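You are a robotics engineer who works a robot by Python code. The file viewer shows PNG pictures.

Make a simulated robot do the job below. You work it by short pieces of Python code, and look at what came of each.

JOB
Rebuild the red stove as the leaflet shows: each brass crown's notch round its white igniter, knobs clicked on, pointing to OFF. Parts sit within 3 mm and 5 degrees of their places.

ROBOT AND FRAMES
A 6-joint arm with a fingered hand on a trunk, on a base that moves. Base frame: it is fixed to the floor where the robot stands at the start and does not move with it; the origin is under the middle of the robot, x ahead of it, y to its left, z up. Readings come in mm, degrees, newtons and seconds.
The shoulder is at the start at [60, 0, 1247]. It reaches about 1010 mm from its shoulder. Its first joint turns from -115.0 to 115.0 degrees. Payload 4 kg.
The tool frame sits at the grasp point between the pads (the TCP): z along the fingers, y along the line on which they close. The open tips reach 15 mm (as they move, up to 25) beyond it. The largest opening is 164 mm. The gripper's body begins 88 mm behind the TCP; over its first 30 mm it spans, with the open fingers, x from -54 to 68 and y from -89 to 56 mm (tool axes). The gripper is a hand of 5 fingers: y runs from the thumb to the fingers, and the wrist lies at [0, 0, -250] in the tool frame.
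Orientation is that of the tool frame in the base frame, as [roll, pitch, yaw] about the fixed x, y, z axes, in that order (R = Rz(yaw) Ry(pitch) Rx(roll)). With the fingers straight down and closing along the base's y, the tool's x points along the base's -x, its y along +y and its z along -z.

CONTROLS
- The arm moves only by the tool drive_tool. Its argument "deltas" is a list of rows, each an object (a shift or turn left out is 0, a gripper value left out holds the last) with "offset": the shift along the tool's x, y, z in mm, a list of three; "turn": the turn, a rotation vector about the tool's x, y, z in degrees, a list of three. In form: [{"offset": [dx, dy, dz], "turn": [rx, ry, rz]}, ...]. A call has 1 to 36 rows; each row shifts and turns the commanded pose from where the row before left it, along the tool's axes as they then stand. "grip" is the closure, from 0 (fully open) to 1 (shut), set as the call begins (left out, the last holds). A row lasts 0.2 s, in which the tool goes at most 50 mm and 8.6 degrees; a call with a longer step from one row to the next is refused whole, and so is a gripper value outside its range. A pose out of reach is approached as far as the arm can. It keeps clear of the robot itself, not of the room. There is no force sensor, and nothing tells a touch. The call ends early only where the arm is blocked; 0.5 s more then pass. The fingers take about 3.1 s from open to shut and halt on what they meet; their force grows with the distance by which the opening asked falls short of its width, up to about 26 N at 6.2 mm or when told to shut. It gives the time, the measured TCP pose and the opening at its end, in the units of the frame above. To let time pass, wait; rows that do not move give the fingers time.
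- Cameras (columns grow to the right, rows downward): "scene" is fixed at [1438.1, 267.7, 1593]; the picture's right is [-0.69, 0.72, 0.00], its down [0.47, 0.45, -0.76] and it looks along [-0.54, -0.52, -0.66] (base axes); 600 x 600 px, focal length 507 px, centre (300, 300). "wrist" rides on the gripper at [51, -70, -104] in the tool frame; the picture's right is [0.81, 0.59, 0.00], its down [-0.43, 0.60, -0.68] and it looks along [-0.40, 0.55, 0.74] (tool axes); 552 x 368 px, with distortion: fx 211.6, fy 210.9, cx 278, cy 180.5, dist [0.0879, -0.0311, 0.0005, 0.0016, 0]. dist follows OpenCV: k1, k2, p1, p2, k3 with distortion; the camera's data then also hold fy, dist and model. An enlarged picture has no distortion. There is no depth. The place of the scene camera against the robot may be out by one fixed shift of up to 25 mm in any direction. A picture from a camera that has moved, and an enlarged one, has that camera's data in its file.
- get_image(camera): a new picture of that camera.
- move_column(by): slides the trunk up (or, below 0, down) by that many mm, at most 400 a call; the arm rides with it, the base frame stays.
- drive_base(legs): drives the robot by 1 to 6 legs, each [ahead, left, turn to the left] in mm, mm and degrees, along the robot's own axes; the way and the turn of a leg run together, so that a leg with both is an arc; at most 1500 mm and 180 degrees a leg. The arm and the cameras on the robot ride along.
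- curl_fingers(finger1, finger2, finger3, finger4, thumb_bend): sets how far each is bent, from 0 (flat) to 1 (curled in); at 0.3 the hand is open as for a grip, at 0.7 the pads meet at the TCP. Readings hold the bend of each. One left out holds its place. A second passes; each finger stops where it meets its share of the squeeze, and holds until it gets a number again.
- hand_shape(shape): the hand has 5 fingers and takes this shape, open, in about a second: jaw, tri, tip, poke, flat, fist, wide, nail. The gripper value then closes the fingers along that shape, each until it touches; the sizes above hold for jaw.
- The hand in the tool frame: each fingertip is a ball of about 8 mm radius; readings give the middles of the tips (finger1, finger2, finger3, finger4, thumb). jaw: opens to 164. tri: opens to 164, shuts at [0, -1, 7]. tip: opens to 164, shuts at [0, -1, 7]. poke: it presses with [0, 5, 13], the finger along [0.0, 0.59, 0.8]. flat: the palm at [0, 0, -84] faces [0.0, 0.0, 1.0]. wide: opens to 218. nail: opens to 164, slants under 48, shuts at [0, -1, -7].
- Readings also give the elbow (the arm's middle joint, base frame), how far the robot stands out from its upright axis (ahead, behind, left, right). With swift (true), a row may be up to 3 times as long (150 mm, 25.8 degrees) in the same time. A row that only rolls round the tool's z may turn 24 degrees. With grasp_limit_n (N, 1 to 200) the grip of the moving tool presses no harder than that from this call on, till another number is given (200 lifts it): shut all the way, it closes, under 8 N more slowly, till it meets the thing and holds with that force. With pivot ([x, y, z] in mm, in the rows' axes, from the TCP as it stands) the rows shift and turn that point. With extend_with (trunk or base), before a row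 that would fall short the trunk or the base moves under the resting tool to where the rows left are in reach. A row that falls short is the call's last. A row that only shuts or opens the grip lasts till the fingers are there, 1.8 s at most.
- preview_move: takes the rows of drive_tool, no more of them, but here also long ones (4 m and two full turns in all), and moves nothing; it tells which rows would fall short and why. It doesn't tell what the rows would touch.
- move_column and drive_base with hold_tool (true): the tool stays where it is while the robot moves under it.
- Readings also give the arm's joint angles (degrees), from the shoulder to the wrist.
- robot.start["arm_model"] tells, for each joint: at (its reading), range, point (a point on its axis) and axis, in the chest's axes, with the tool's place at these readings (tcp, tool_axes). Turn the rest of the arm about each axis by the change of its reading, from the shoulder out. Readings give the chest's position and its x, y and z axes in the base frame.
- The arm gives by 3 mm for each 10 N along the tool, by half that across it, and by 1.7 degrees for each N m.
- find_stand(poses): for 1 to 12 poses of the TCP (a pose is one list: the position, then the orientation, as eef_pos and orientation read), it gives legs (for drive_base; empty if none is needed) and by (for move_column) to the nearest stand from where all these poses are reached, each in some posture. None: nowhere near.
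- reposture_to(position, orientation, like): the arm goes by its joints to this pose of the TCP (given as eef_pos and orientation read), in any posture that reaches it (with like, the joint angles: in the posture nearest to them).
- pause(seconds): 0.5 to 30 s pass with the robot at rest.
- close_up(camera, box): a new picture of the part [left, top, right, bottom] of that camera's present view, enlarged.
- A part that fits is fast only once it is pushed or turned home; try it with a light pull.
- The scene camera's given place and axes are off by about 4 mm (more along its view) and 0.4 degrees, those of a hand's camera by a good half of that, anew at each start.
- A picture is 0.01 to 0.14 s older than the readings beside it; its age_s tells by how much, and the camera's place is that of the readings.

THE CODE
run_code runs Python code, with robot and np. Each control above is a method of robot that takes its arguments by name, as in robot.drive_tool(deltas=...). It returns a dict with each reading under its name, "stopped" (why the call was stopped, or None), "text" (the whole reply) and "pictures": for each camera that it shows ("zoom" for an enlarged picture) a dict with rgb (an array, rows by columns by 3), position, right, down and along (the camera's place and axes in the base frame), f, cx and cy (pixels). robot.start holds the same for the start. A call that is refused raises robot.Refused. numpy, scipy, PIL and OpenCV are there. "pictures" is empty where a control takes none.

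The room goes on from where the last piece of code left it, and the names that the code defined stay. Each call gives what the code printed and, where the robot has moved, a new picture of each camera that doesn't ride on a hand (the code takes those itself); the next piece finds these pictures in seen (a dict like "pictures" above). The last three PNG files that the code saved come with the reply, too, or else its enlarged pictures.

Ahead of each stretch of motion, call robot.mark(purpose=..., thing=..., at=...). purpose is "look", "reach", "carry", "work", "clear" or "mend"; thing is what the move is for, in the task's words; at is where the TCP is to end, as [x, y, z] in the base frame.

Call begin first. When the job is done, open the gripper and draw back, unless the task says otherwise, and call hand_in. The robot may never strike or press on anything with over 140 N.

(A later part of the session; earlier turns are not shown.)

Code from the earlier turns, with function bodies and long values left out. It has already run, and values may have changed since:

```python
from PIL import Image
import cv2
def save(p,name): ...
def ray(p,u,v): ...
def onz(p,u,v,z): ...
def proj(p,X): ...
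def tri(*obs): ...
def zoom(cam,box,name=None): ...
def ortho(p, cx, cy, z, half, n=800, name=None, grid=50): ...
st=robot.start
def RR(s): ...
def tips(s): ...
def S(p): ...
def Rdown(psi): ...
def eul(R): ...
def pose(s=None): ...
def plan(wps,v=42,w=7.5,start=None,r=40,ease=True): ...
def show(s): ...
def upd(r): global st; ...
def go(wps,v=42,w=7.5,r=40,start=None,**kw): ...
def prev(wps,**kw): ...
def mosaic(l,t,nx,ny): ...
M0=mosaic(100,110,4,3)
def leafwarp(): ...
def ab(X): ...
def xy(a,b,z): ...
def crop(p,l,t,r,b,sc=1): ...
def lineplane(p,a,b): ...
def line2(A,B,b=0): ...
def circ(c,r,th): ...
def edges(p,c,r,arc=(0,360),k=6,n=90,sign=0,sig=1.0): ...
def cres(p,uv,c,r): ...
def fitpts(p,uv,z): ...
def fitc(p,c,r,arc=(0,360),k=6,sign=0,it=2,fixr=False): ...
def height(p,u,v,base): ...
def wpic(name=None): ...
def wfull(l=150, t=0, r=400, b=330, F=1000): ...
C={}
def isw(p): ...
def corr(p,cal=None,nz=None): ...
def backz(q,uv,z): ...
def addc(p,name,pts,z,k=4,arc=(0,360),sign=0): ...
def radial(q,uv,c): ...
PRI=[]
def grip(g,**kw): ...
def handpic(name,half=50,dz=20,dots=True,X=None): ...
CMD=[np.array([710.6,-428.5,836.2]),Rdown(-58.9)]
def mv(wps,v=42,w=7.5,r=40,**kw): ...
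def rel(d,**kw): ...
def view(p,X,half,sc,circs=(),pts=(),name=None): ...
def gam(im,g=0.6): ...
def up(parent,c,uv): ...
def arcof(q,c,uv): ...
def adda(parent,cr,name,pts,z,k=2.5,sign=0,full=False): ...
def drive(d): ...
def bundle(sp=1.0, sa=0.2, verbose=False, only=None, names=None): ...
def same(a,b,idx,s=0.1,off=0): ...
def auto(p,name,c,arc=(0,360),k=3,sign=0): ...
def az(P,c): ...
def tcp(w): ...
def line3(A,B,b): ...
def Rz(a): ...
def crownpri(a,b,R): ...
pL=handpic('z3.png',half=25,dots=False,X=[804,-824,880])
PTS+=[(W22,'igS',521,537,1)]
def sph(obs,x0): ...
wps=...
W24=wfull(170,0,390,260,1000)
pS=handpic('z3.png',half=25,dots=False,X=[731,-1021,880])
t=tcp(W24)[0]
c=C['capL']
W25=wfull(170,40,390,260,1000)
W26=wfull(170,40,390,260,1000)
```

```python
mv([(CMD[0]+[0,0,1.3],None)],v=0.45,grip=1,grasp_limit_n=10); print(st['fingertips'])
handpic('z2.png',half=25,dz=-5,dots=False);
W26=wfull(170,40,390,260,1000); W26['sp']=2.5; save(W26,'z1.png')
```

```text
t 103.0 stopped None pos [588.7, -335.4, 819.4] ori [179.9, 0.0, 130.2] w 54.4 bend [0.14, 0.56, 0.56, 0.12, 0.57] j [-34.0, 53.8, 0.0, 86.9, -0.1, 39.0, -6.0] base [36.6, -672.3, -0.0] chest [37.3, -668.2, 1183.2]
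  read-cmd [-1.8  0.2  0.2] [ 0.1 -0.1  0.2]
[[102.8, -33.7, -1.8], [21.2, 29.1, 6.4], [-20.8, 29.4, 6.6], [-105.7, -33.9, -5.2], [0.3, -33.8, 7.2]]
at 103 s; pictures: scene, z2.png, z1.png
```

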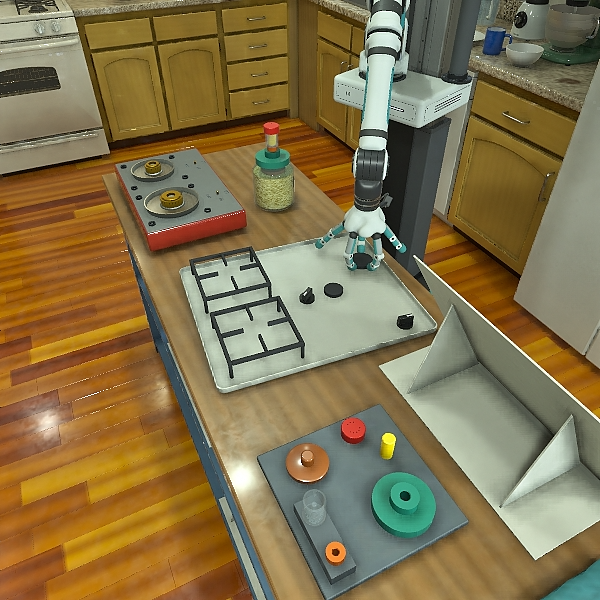

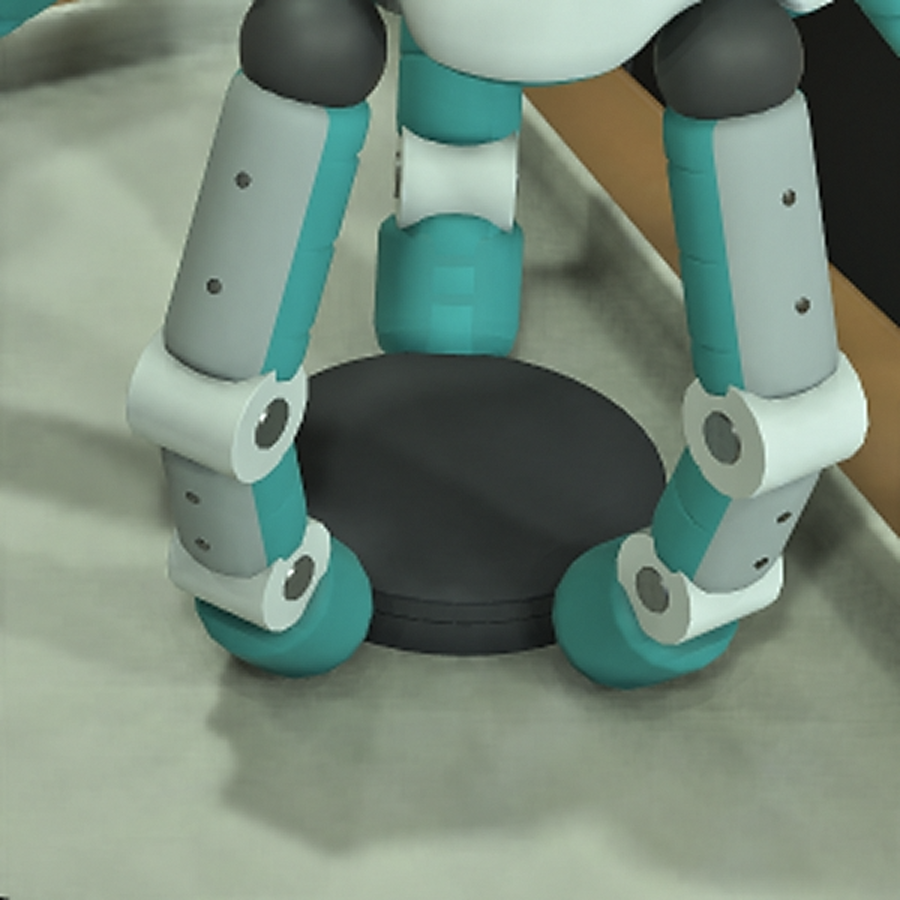

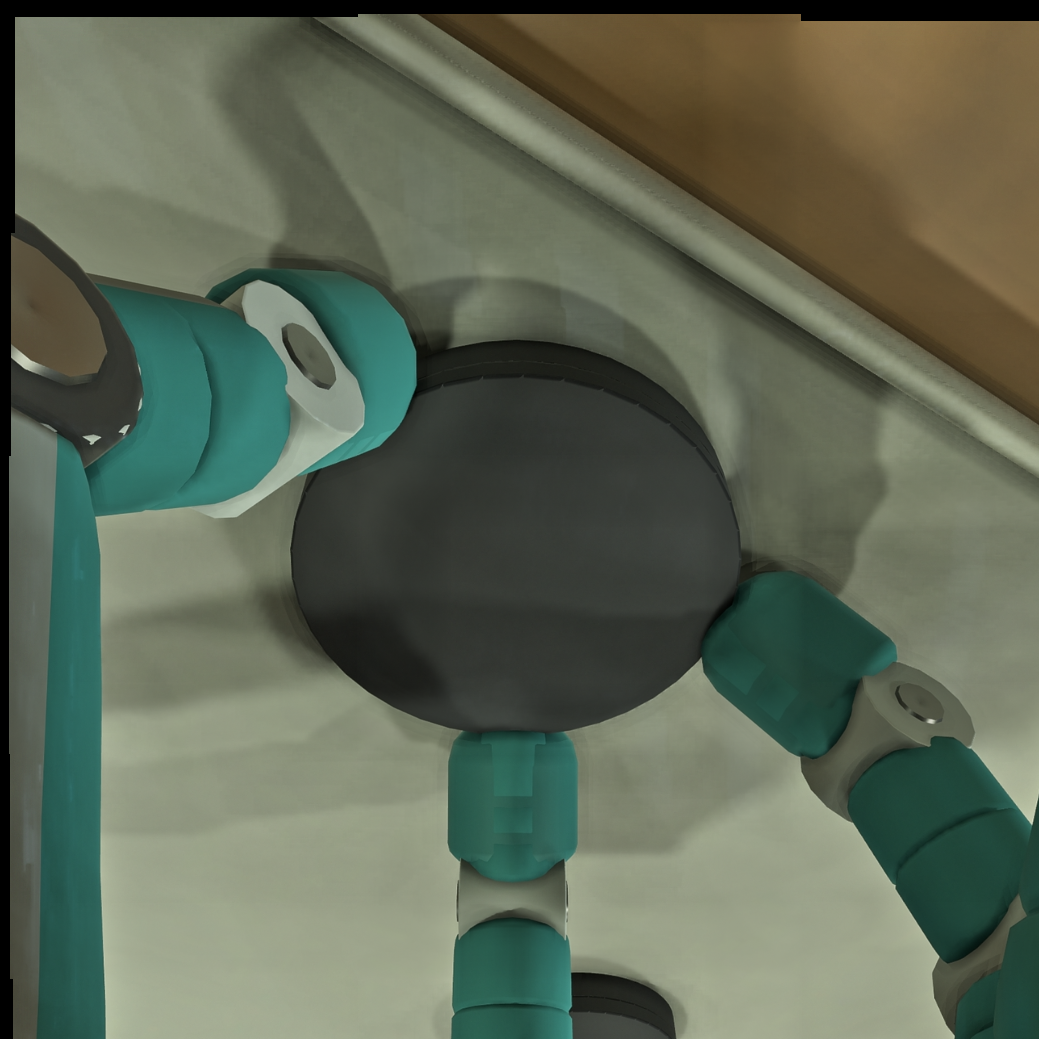

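```python
c=C['postL']
robot.mark(purpose='carry',thing='large burner cap',at=[c[0],c[1],906])
a0=wpic()['rgb'].astype(float)
rel([0,0,35],v=10)
a1=wpic()['rgb'].astype(float)
m0=(a0[110:210,225:335].max(2)<80);m1=(a1[110:210,225:335].max(2)<80); iou=(m0&m1).sum()/(m0|m1).sum(); print('iou',iou,st['fingertips'])
if iou>0.7:
    wps=[([CMD[0][0]+15,CMD[0][1]-25,930],None),([c[0]-5,c[1]+20,950],None),([c[0],c[1],919],None)]
    mv(wps,v=34,r=60)
W27=wfull(170,0,390,260,1000); W27['sp']=2.5; Image.fromarray(gam(W27['rgb'],.7)).save('z1.png')
hand27=handpic('z2.png',half=25,dz=-15,dots=False);
```

```text
t 104.5 stopped None pos [589.0, -335.0, 854.9] ori [179.9, 0.1, 130.2] w 54.4 bend [0.21, 0.56, 0.56, 0.24, 0.57] j [-34.1, 49.7, 0.0, 88.3, -0.2, 41.7, -6.0] base [36.6, -672.3, -0.0] chest [37.3, -668.2, 1183.3]
  read-cmd [-1.5  0.6  0.7] [-0.  -0.1  0.2]
iou 0.9473060982830077 [[94.6, -30.9, 3.7], [21.2, 29.1, 6.4], [-20.6, 30.2, 5.2], [-92.9, -30.3, 3.9], [0.0, -33.6, 5.5]]
t 109.2 stopped None pos [806.4, -823.7, 921.2] ori [179.8, 0.0, 130.2] w 54.1 bend [0.27, 0.56, 0.56, 0.27, 0.57] j [12.3, 65.2, 0.0, 47.9, 0.1, 66.5, -52.5] base [36.6, -672.3, -0.0] chest [38.7, -671.1, 1183.4]
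  read-cmd [2.1 0.3 2.2] [ 0.1 -0.2  0.2]
at 109 s; pictures: scene, z1.png, z2.png
```

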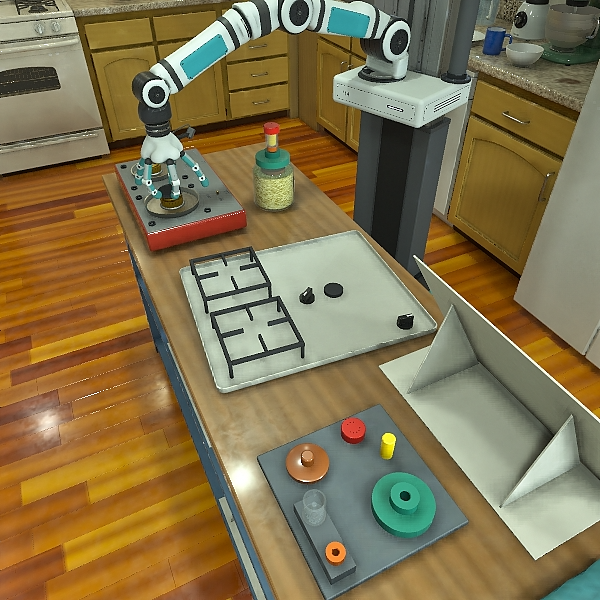

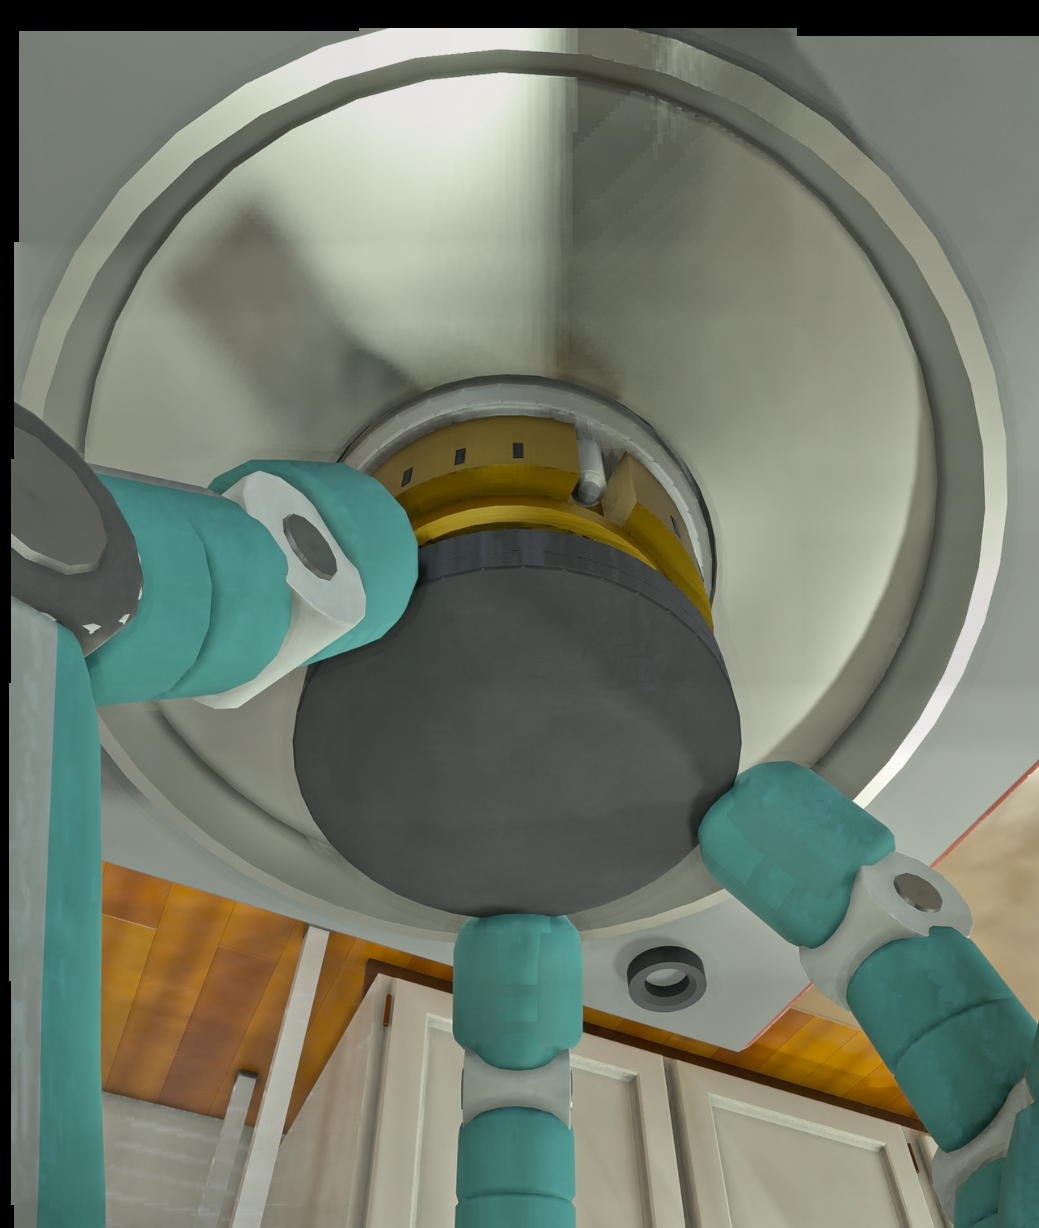

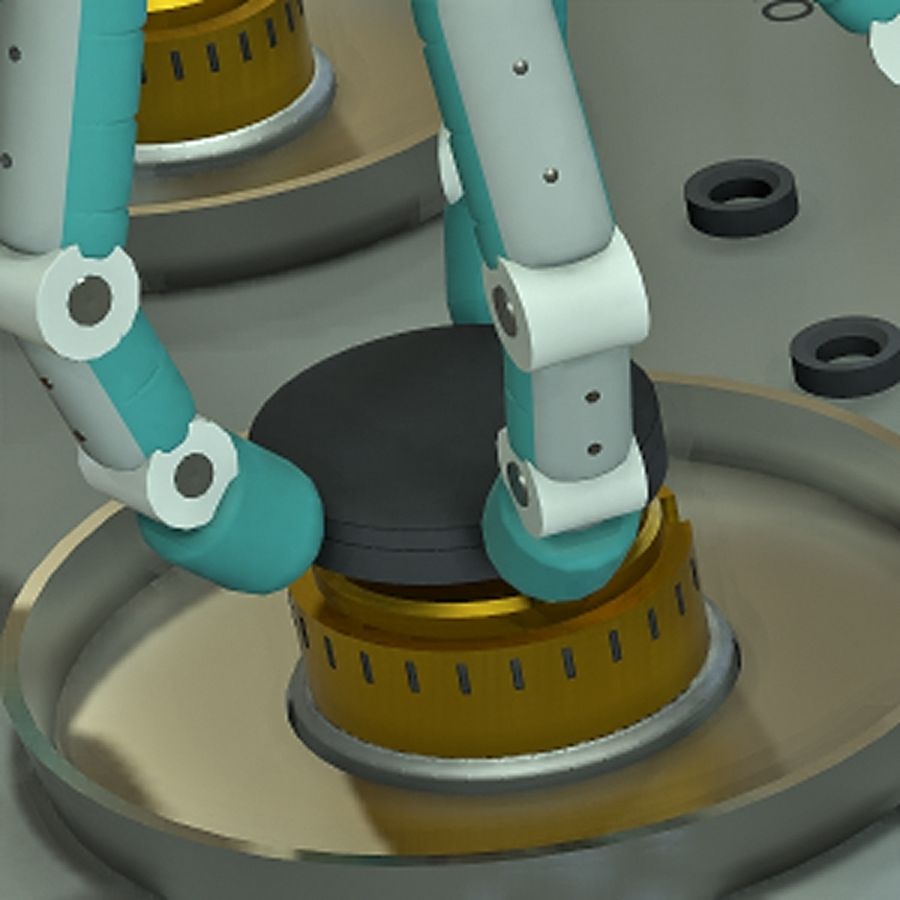

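```python
adda(pL,None,'crLon',np.array([(350,364),(430,320),(510,353),(430,397)])/1.5,896,k=2,full=True)
adda(pL,None,'crLonb',np.array([(252,530),(320,578),(430,597),(560,576),(650,500)])/1.5,873.4,k=1.5)
adda(W27,None,'crLonb',[(378,465),(440,428),(510,415),(570,422)],873.4,k=2)
adda(W27,None,'p27',[(293,740),(330,842),(400,897),(465,914)],914,k=2)
adda(W27,None,'p27',[(570,911),(630,893),(695,845)],914,k=2)
adda(W27,None,'p27b',[(420,548),(520,528),(620,549),(700,615)],905.5,k=2)
adda(hand27,None,'p27',np.array([(250,425),(300,368),(400,331),(490,324)])/1.5,914,k=1.5)
adda(hand27,None,'p27b',np.array([(325,570),(370,581),(430,584),(490,578)])/1.5,905.5,k=1.5)
PTS+=[(W27,'igL',589,495,2)]
def cappri(a,b,R):
    C[a][3]=R;C[b][:2]=C[a][:2];C[b][3]=R
    PRI.append(lambda cc,pp:np.r_[(cc[b][3]-R)/0.1,(cc[a][3]-R)/0.1,(cc[a][2]-cc[b][2]-8.5)/0.3,(cc[a][:2]-cc[b][:2])/0.2])
cappri('p27','p27b',30); crownpri('crLon','crLonb',30); PRI.append(lambda cc,pp:(cc['crLonb'][2]-cc['discL'][2]-2)/0.3)
bundle(only=[W27],names=['crLon']); print(tcp(W27)[0],CMD[0])
```

```text
crLon [ 804.2 -824.7  896. ] 11.67 90 0.06
crLonb [ 804.7 -823.9  873.4] 30.07 88 0.32
crLonb [ 805.2 -823.6  873.4] 30.13 88 0.2
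p27 [ 807.8 -823.7  914. ] 29.09 90 0.2
p27 [ 806.5 -823.1  914. ] 30.37 90 0.1
p27b [ 807.3 -822.6  905.5] 29.98 86 0.16
p27 [ 806.5 -824.2  914. ] 29.4 89 0.08
p27b [ 810.4 -819.1  905.5] 27.58 90 0.15
  crLon s 0.17;  crLonb s 0.41;  crLonb w 0.32;  p27 w 0.45;  p27 w 0.51;  p27b w 0.36;  p27 s 0.46;  p27b s 0.33;  igL w [ 0.2 -0.1];  igL s [-0.2 -0. ];  igL w [-0.1  0.1];  igL w [-0.  -0.1];  igL w [ 0. -0.];
nz [-1.16 -0.52  0.35  0.16 -0.22 -0.  ]
crLon [ 804.59 -824.08  896.32   11.66]
crLonb [ 804.71 -823.83  873.36   30.04]
p27 [ 806.97 -823.15  914.18   29.99]
p27b [ 807.38 -822.67  904.31   30.03]
igL [ 779.96 -814.94  886.73]
[ 805.6 -823.9  921.9] [ 804.3 -824.   919. ]
at 109 s; pictures: none, as the robot has not moved
```

```python
mv([(CMD[0]+[-2.5,-1.0,-6],None),(CMD[0]+[-2.5,-1.0,-14.8],None)],v=3.5,r=1); print(st['fingertips'])
W28=wfull(170,0,390,260,1000); W28['sp']=2.5; Image.fromarray(gam(W28['rgb'],.7)).save('z1.png')
hand28=handpic('z2.png',half=25,dz=-15,dots=False);
```

```text
t 110.7 stopped None pos [802.6, -824.0, 907.9] ori [179.7, 0.2, 130.1] w 53.2 bend [0.27, 0.57, 0.57, 0.27, 0.58] j [12.4, 65.5, 0.0, 49.4, 0.2, 64.7, -52.6] base [36.6, -672.3, -0.0] chest [38.5, -671.1, 1183.4]
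  read-cmd [0.8 1.  3.7] [ 0.  -0.4  0.1]
[[88.7, -29.1, 5.5], [21.2, 29.1, 6.8], [-20.6, 30.2, 5.2], [-89.3, -29.0, 4.5], [-0.3, -33.9, 7.3]]
at 111 s; pictures: scene, z1.png, z2.png
```

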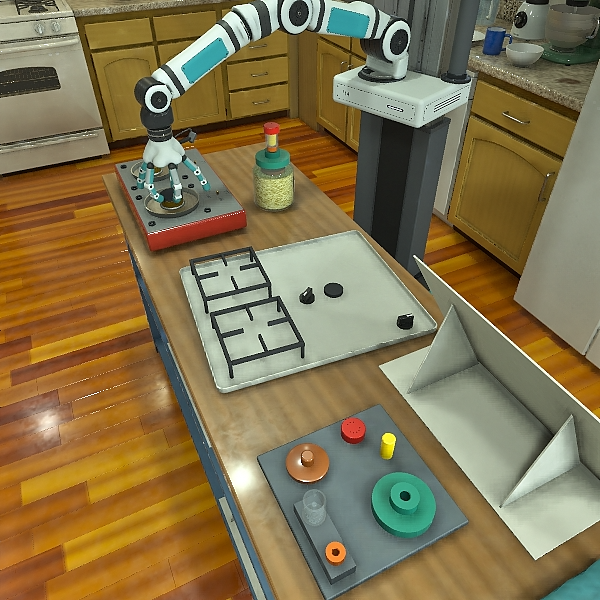

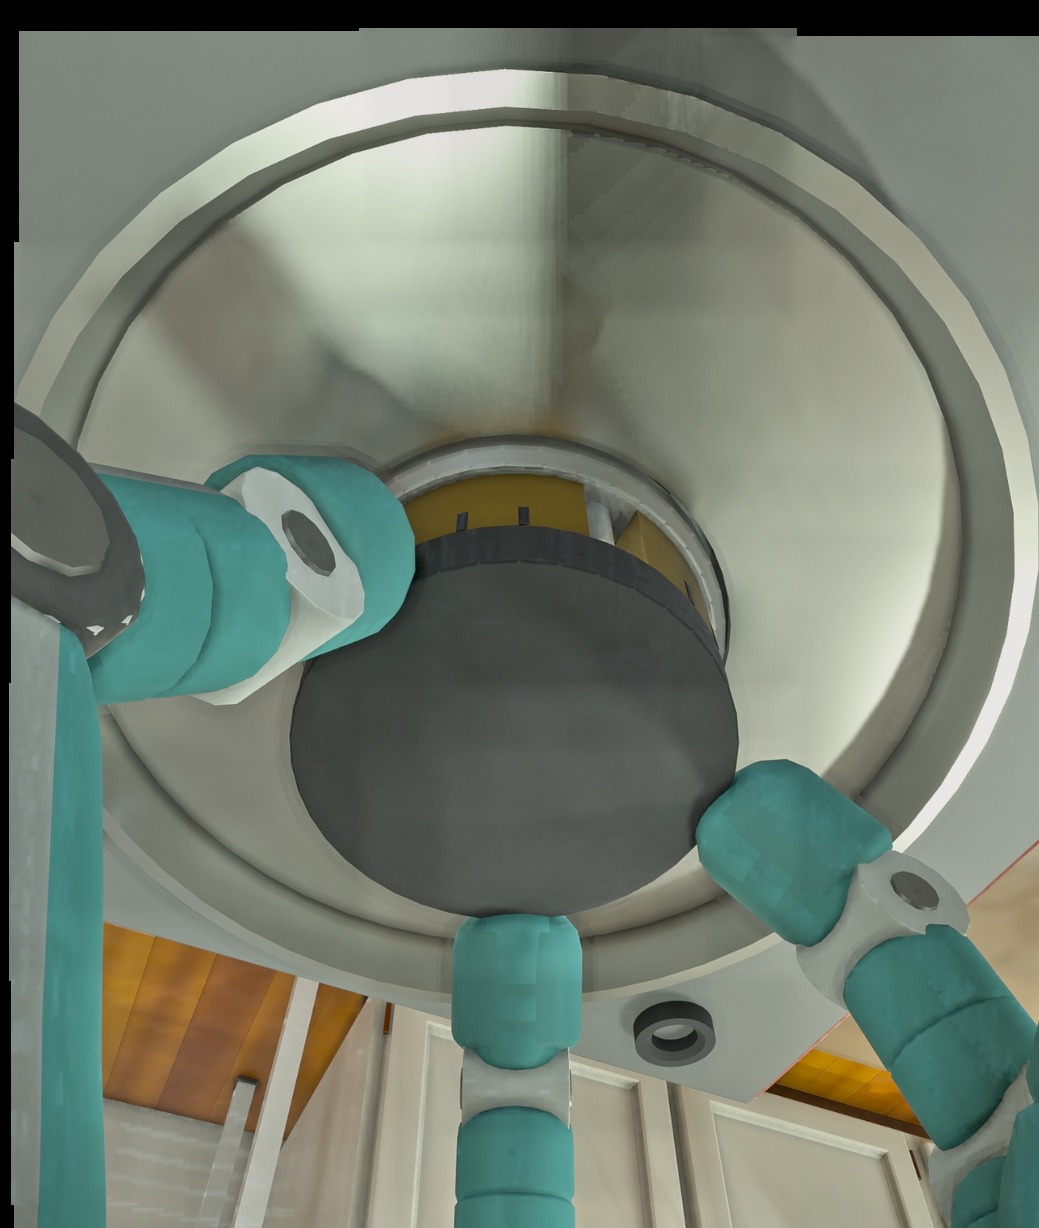

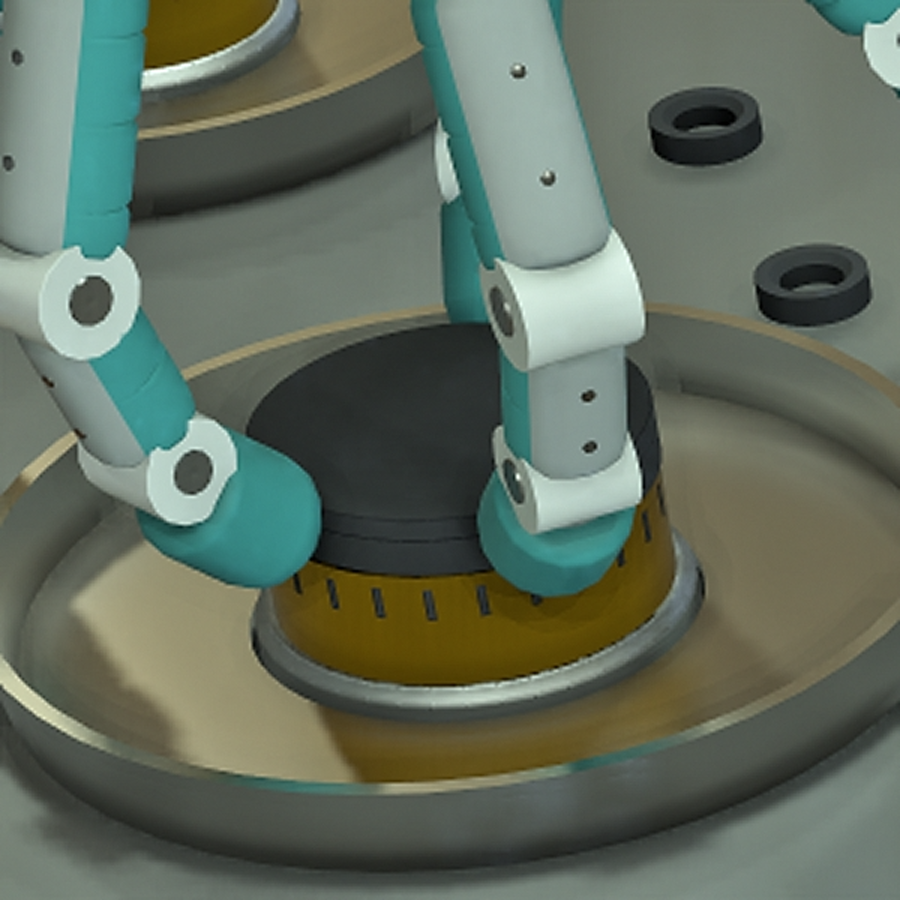

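```python
robot.mark(purpose='clear',thing='large burner cap',at=[CMD[0][0],CMD[0][1],950])
grip(0.57)
CMD[0]=CMD[0]+[1,0.3,2.5]
c=C['capS']
robot.mark(purpose='reach',thing='small burner cap',at=[c[0],c[1],820])
wps=[([CMD[0][0],CMD[0][1],955],None),([c[0],c[1]-40,925],Rdown(-40)),([c[0],c[1],842],None)]
mv(wps,r=50); print(st['fingertips'])
W29=wfull(170,0,390,260,1000); W29['sp']=2.5; save(W29,'z1.png')
pL2=handpic('z3.png',half=25,dots=False,X=[804,-824,885])
auto(W29,'capS',C['capS'],arc=(-60,90),k=30); bundle(only=[W29]); print(tcp(W29)[0],CMD[0])
```

```text
t 112.2 stopped None pos [802.9, -823.1, 905.6] ori [179.8, 0.1, 130.1] w 70.8 bend [0.0, 0.53, 0.53, 0.0, 0.52] j [12.4, 65.5, 0.0, 49.5, 0.1, 64.7, -52.6] base [36.6, -672.3, -0.0] chest [38.6, -671.1, 1183.4]
t 116.4 stopped None pos [724.8, -307.4, 842.7] ori [-179.9, -0.2, 140.1] w 70.7 bend [0.0, 0.53, 0.53, 0.0, 0.52] j [-29.8, 72.5, 0.0, 45.7, 0.2, 61.7, -20.3] base [36.6, -672.3, -0.0] chest [37.7, -667.4, 1183.5]
  read-cmd [-1.5  2.2  0.7] [0.1 0.2 0.1]
[[113.0, -35.8, -9.8], [24.8, 35.4, 6.7], [-24.6, 35.2, 6.5], [-112.5, -37.1, -9.8], [-0.3, -43.4, 6.3]]
capS [ 727.3 -309.9  813.3] 22.96 90 0.25
  capS s 0.23;  capS w 0.06;  capS w 0.14;
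nz [-0.62  0.34 -0.32  0.    0.02  0.  ]
capS [ 726.28 -309.59  813.22   22.99]
[ 724.1 -307.   842.3] [ 726.3 -309.6  842. ]
at 116 s; pictures: scene, z1.png, z3.png
```

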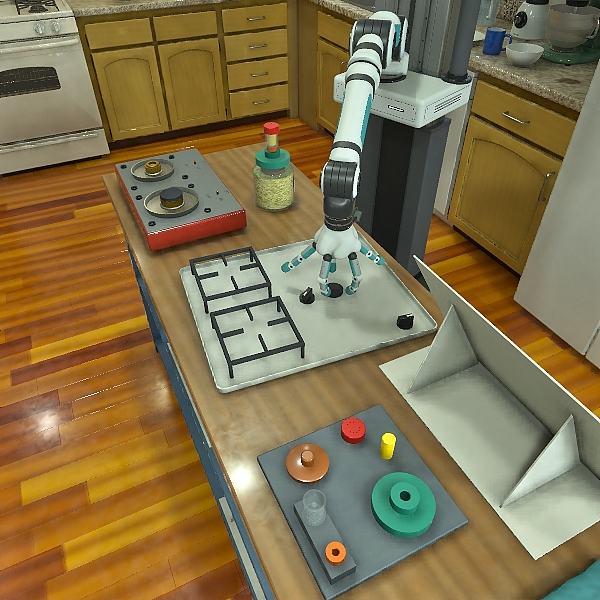

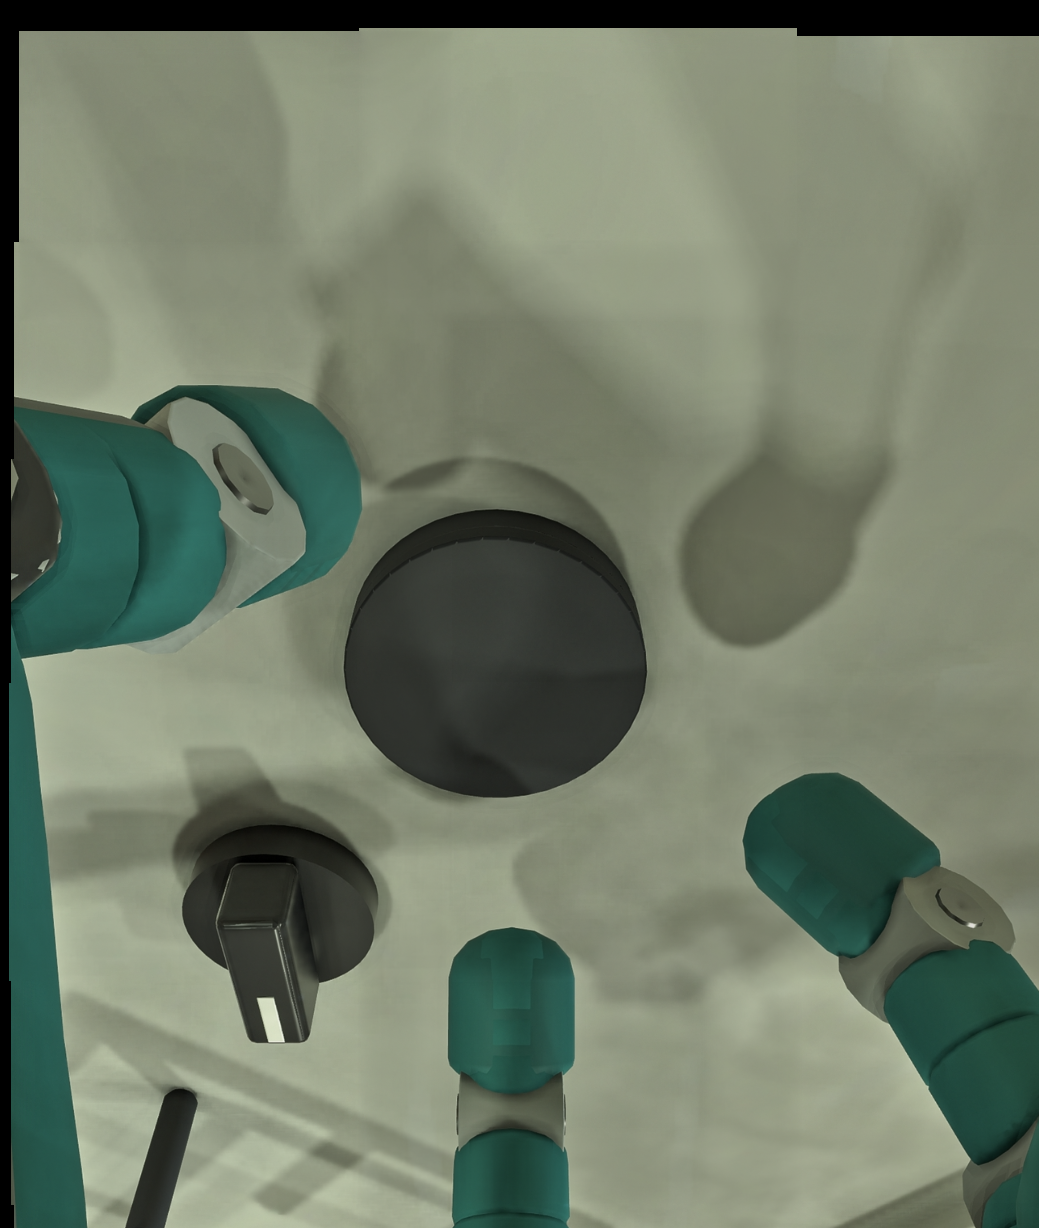

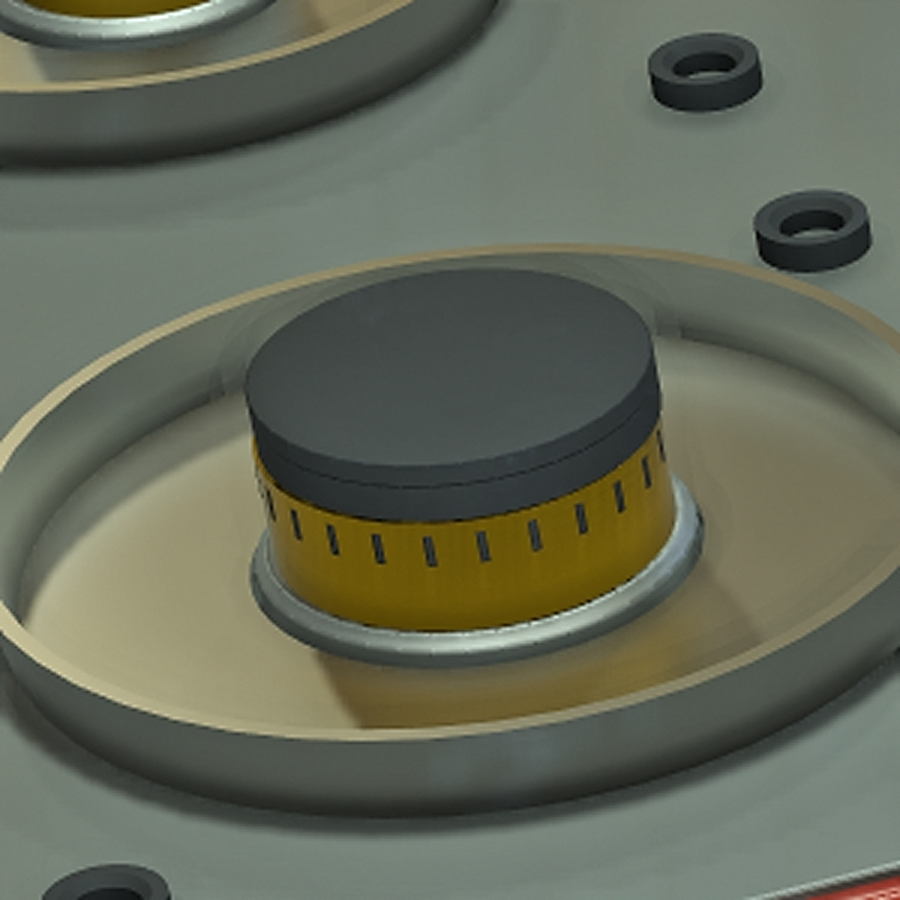

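```python
CMD[0]=tcp(W29)[0].copy()
c=C['capS']
mv([([c[0],c[1],830],None),([c[0],c[1],819.3],None)],v=6,r=2,grip=0.63); print(st['fingertips'])
grip(1,grasp_limit_n=10); print(st['fingertips'])
W30=wfull(170,40,390,260,1000); W30['sp']=2.5
save(W30,'z1.png'); handpic('z2.png',half=25,dz=-5,dots=False);
```

```text
t 117.9 stopped None pos [726.8, -310.5, 819.5] ori [-179.9, -0.2, 140.1] w 60.5 bend [0.0, 0.56, 0.55, 0.0, 0.55] j [-29.4, 75.5, 0.0, 43.4, 0.2, 60.9, -20.7] base [36.6, -672.3, -0.0] chest [37.6, -667.4, 1183.5]
  read-cmd [ 0.5 -0.9  0.2] [0.1 0.2 0.1]
[[112.6, -36.5, -11.3], [21.7, 30.7, 6.5], [-23.4, 30.2, 6.1], [-112.2, -36.3, -8.7], [0.1, -38.7, 6.5]]
t 118.6 stopped None pos [727.0, -312.1, 819.4] ori [-179.8, -0.2, 140.1] w 48.7 bend [0.0, 0.58, 0.58, 0.0, 0.59] j [-29.5, 75.6, 0.0, 43.2, 0.1, 61.1, -20.6] base [36.6, -672.3, -0.0] chest [37.4, -667.6, 1183.5]
[[112.3, -35.6, -10.2], [19.4, 25.8, 6.3], [-19.2, 27.3, 7.0], [-111.9, -36.2, -9.9], [-0.2, -32.3, 6.8]]
at 119 s; pictures: scene, z1.png, z2.png
```

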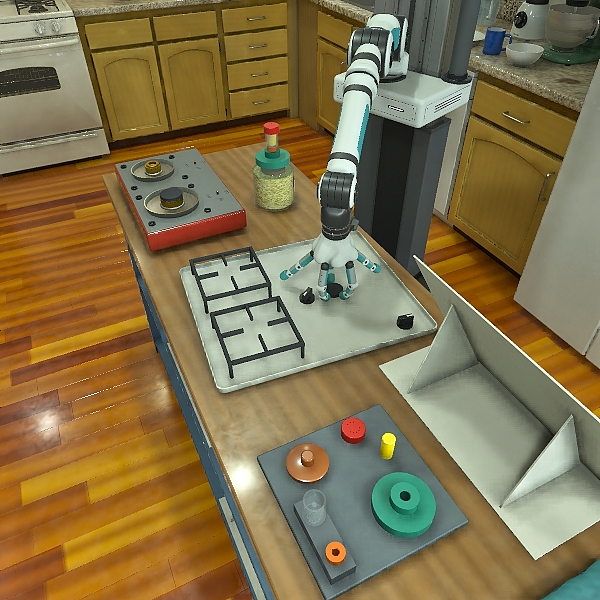

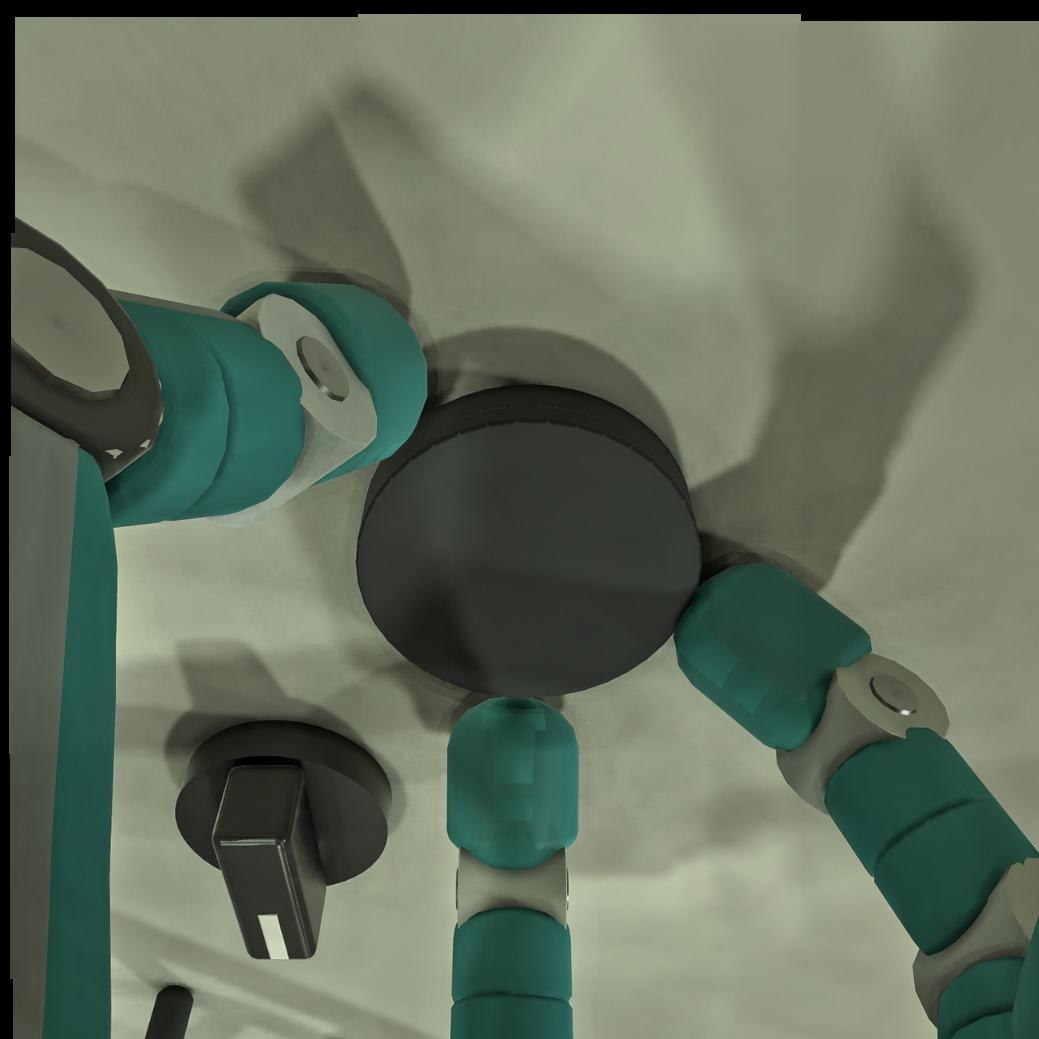

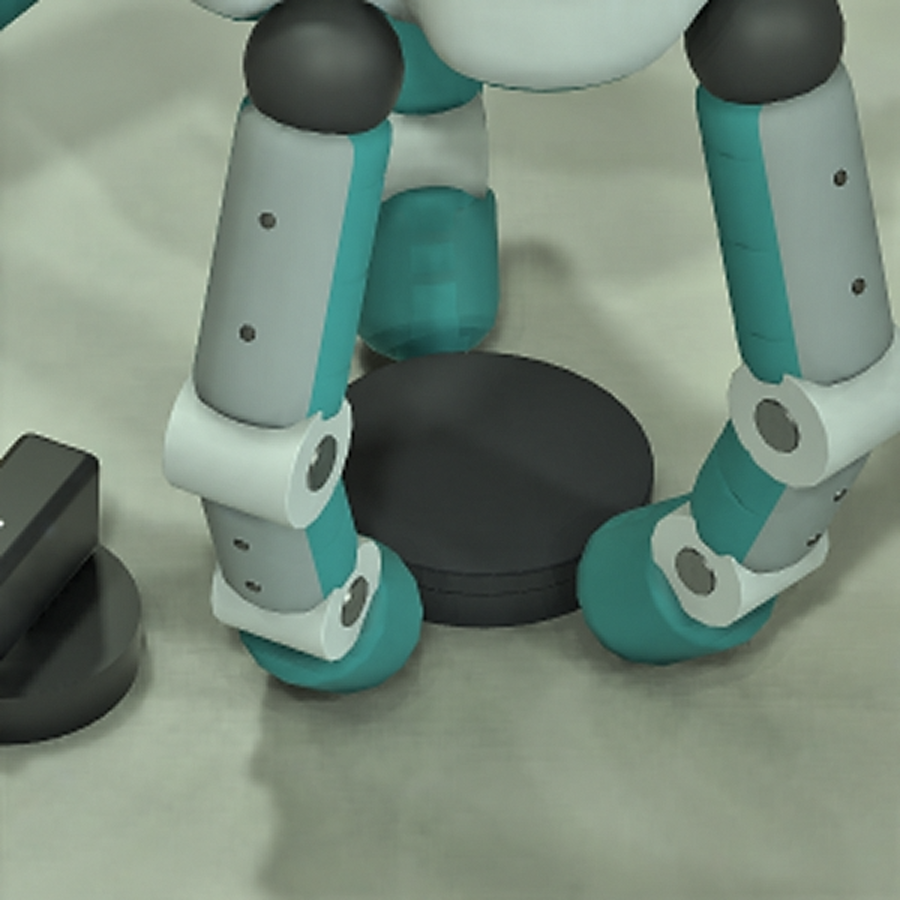

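```python
mv([(CMD[0]+[0,0,0.5],None)],v=0.17,grip=1,grasp_limit_n=10); print(st['fingertips'])
if st['width']<44:
    c=C['postS']
    robot.mark(purpose='carry',thing='small burner cap',at=[c[0],c[1],906])
    a0=wpic()['rgb'].astype(float)
    rel([0,0,35],v=10)
    a1=wpic()['rgb'].astype(float)
    m0=(a0[110:200,245:330].max(2)<80);m1=(a1[110:200,245:330].max(2)<80); iou=(m0&m1).sum()/(m0|m1).sum(); print('iou',iou,st['fingertips'])
    if iou>0.7:
        wps=[([CMD[0][0]+5,CMD[0][1]-20,935],None),([765,-720,960],None),([c[0],c[1]+20,955],Rdown(-50)),([c[0],c[1],917],None)]
        mv(wps,v=34,r=60)
W31=wfull(170,0,390,260,1000); W31['sp']=2.5; Image.fromarray(gam(W31['rgb'],.7)).save('z1.png')
hand31=handpic('z2.png',half=25,dz=-15,dots=False);
```

```text
t 119.7 stopped None pos [727.6, -309.9, 820.1] ori [180.0, -0.2, 140.1] w 43.5 bend [0.15, 0.59, 0.6, 0.15, 0.6] j [-29.5, 75.4, 0.0, 43.7, 0.2, 60.6, -20.6] base [36.6, -672.3, -0.0] chest [37.8, -667.4, 1183.5]
  read-cmd [ 1.3 -0.3  0.3] [0.1 0.2 0.1]
[[101.1, -32.9, -1.8], [16.7, 25.1, 6.4], [-17.1, 22.6, 5.5], [-102.6, -33.6, -2.1], [-0.6, -26.8, 5.7]]
t 121.1 stopped None pos [726.8, -310.0, 853.3] ori [180.0, -0.2, 140.1] w 43.4 bend [0.26, 0.59, 0.6, 0.27, 0.6] j [-29.5, 71.5, 0.0, 46.0, 0.1, 62.3, -20.6] base [36.6, -672.3, -0.0] chest [37.7, -667.4, 1183.5]
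  read-cmd [ 0.5 -0.4 -1.5] [0.1 0.2 0.1]
iou 0.8281673769856644 [[90.3, -28.7, 5.3], [16.7, 25.1, 6.4], [-17.1, 22.6, 5.5], [-88.8, -29.4, 4.5], [-0.6, -26.8, 5.7]]
t 126.6 stopped None pos [733.4, -1022.4, 915.3] ori [-180.0, 0.1, 130.1] w 43.6 bend [0.27, 0.59, 0.6, 0.28, 0.6] j [29.1, 66.3, 0.0, 46.6, 0.0, 66.8, -69.2] base [36.6, -672.3, -0.0] chest [38.3, -671.1, 1182.4]
  read-cmd [ 2.6 -1.1 -1.7] [-0.1 -0.1  0.1]
at 127 s; pictures: scene, z1.png, z2.png
```

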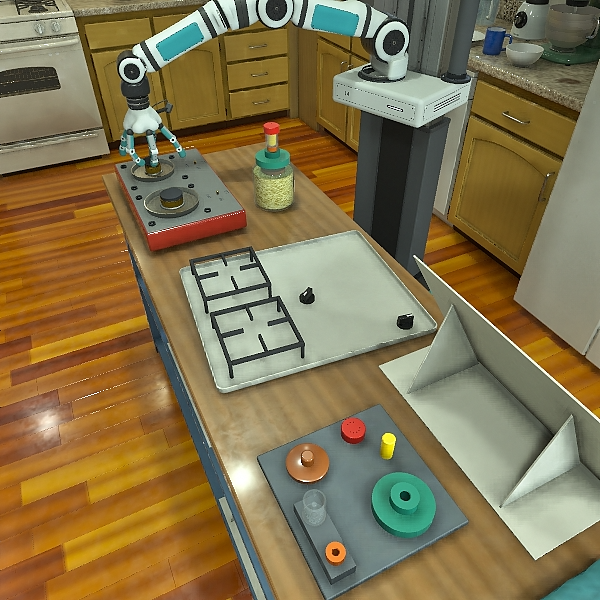

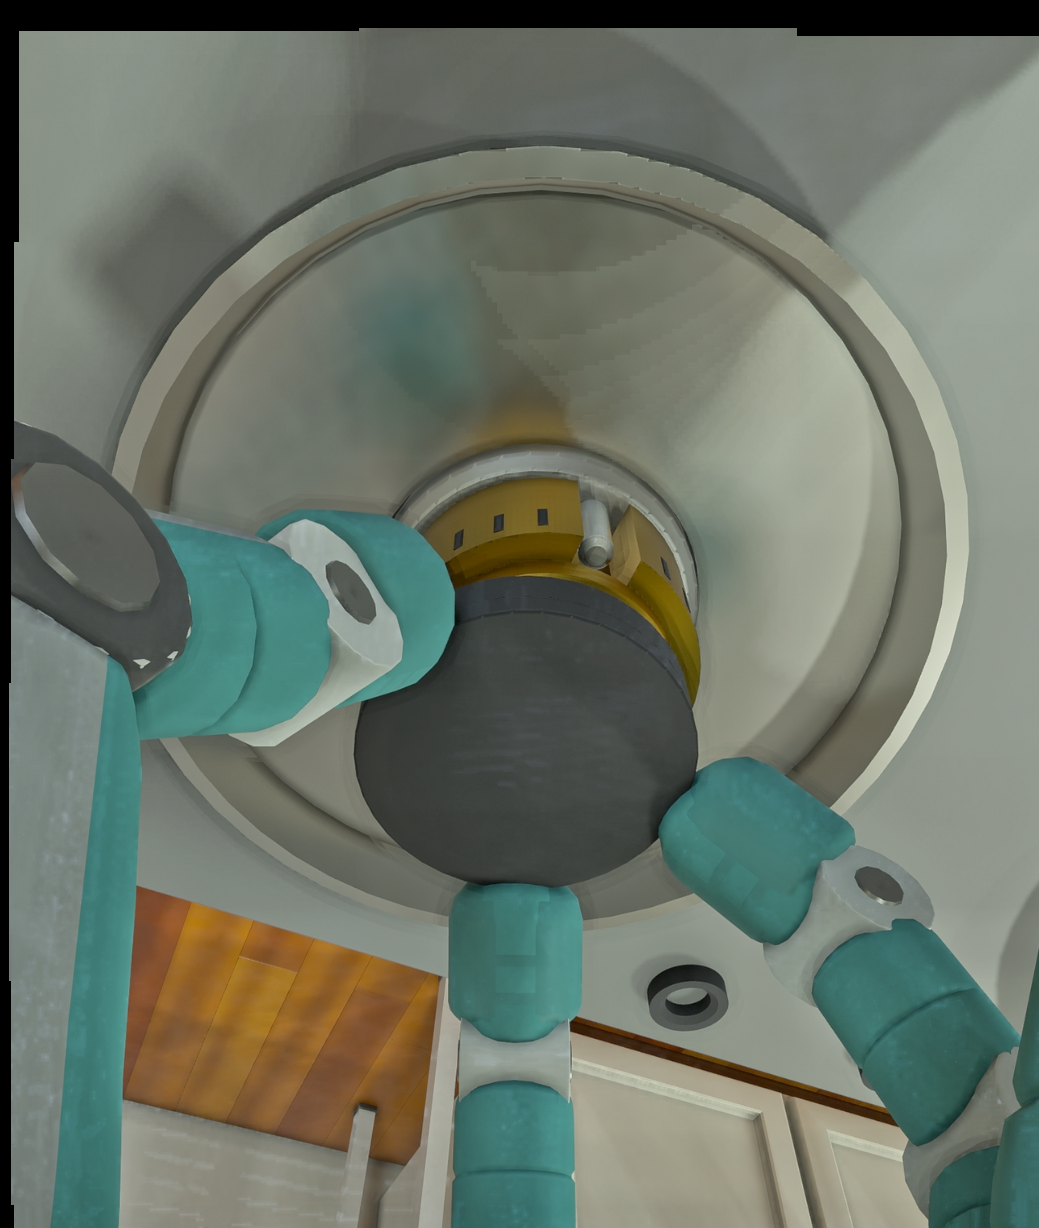

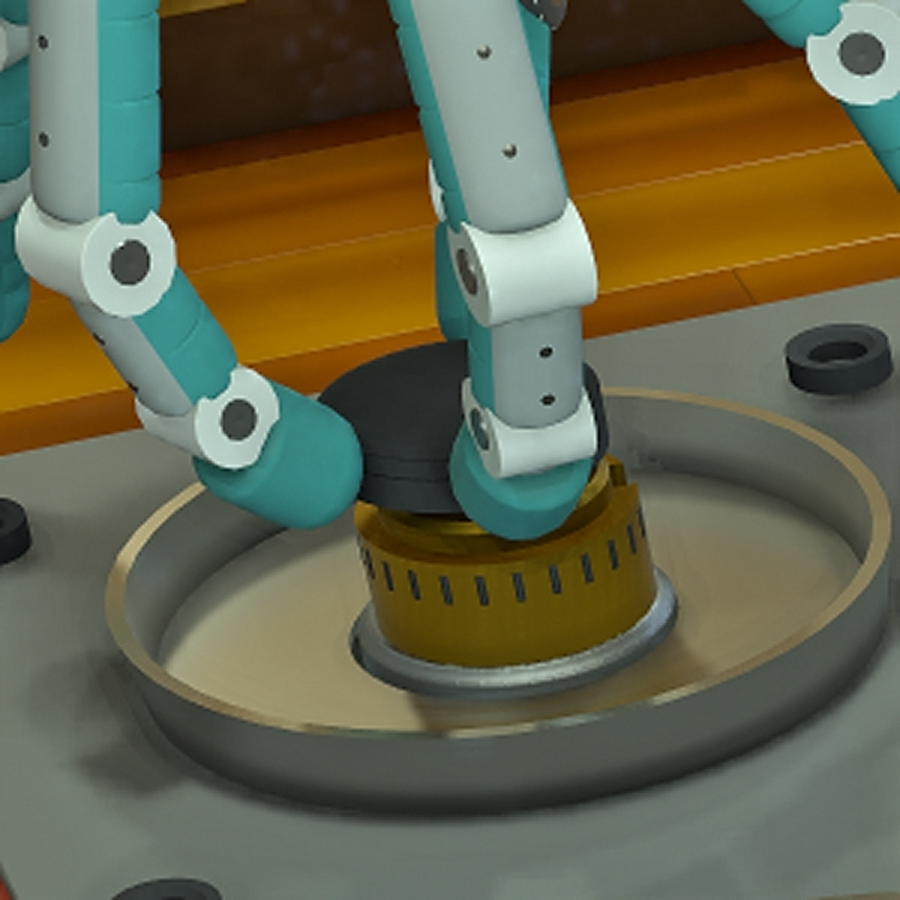

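```python
adda(pS,None,'crSon',np.array([(364,369),(437,333),(509,359),(437,396)])/1.5,896,k=2,full=True)
adda(pS,None,'crSonb',np.array([(322,515),(370,548),(440,557),(530,541),(600,490)])/1.5,873.4,k=1.5)
adda(W31,None,'crSonb',[(425,528),(470,493),(530,477),(575,480)],873.4,k=2)
adda(W31,None,'p31',[(355,750),(380,823),(420,863),(462,881)],909,k=2)
adda(W31,None,'p31',[(565,883),(615,867),(655,840)],909,k=2)
adda(W31,None,'p31b',[(458,590),(530,576),(610,595),(675,658)],900.5,k=2)
adda(hand31,None,'p31',np.array([(320,397),(350,372),(400,351),(460,340)])/1.5,909,k=1.5)
adda(hand31,None,'p31b',np.array([(365,504),(390,511),(425,515),(455,514)])/1.5,900.5,k=1.5)
PTS+=[(W31,'igS',596,554,2)]
cappri('p31','p31b',23); crownpri('crSon','crSonb',23); PRI.append(lambda cc,pp:(cc['crSonb'][2]-cc['discS'][2]-2)/0.3)
bundle(only=[W31],names=['crSon']); print(tcp(W31)[0],CMD[0])
```

```text
crSon [  730.1 -1021.4   896. ] 11.65 90 0.13
crSonb [  730.7 -1020.5   873.4] 22.86 90 0.23
crSonb [  727.  -1021.9   873.4] 18.95 77 0.27
p31 [  733.5 -1021.9   909. ] 23.61 90 0.13
p31 [  734.4 -1021.8   909. ] 22.44 90 0.1
p31b [  732.9 -1022.4   900.5] 23.03 89 0.15
p31 [  732.1 -1023.2   909. ] 23.43 90 0.14
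p31b [  732.7 -1022.8   900.5] 22.57 90 0.07
  crSon s 0.18;  crSonb s 0.34;  crSonb w 1.28;  p31 w 0.27;  p31 w 0.2;  p31b w 0.3;  p31 s 0.23;  p31b s 0.18;  igS w [-0.7  0.7];  igS s [-0.6 -0. ];  igS w [ 1.  -0.6];  igS w [ 0.1 -0.2];  igS w [-0.7  0.2];
nz [ 0.49 -0.37 -0.73 -0.03  0.14  0.01]
crSon [  730.45 -1020.89   896.24    11.65]
crSonb [  730.6  -1020.73   873.32    22.97]
p31 [  732.77 -1022.8    909.39    22.99]
p31b [  732.6  -1022.93   900.61    23.02]
igS [  712.88 -1014.73   886.43]
[  733.6 -1022.8   914.4] [  730.8 -1021.3   917. ]
at 127 s; pictures: none, as the robot has not moved
```

```python
CMD[0]=tcp(W31)[0].copy()
mv([(CMD[0]+[-2.2,2.0,-3],None),(CMD[0]+[-2.2,2.0,-10],None)],v=3,r=1); print(st['fingertips'])
W32=wfull(200,60,360,220,1100); W32['sp']=2.5
hand32=handpic(None,half=20,dz=-15,dots=False)
Image.fromarray(np.hstack([cv2.resize(gam(W32['rgb'],.7),(800,800)),cv2.resize(hand32['rgb'],(800,800),interpolation=cv2.INTER_CUBIC)])).save('z1.png')
gB,im=view(M0,[966,-317,830],330,1.9); Image.fromarray(gam(im,.7)).save('z2.png')
```

```text
t 128.1 stopped None pos [730.3, -1022.5, 912.1] ori [-179.8, 0.4, 130.2] w 35.5 bend [0.27, 0.65, 0.66, 0.28, 0.63] j [29.0, 66.3, 0.0, 47.3, -0.3, 66.0, -68.9] base [36.5, -672.3, -0.0] chest [36.3, -669.9, 1184.0]
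  read-cmd [-1.1 -1.7  7.7] [-0.4 -0.1  0.2]
[[88.9, -29.2, 5.1], [10.5, 16.6, 3.4], [-11.2, 15.7, 3.2], [-89.1, -28.8, 4.6], [0.2, -16.0, 2.3]]
at 128 s; pictures: scene, z1.png, z2.png
```

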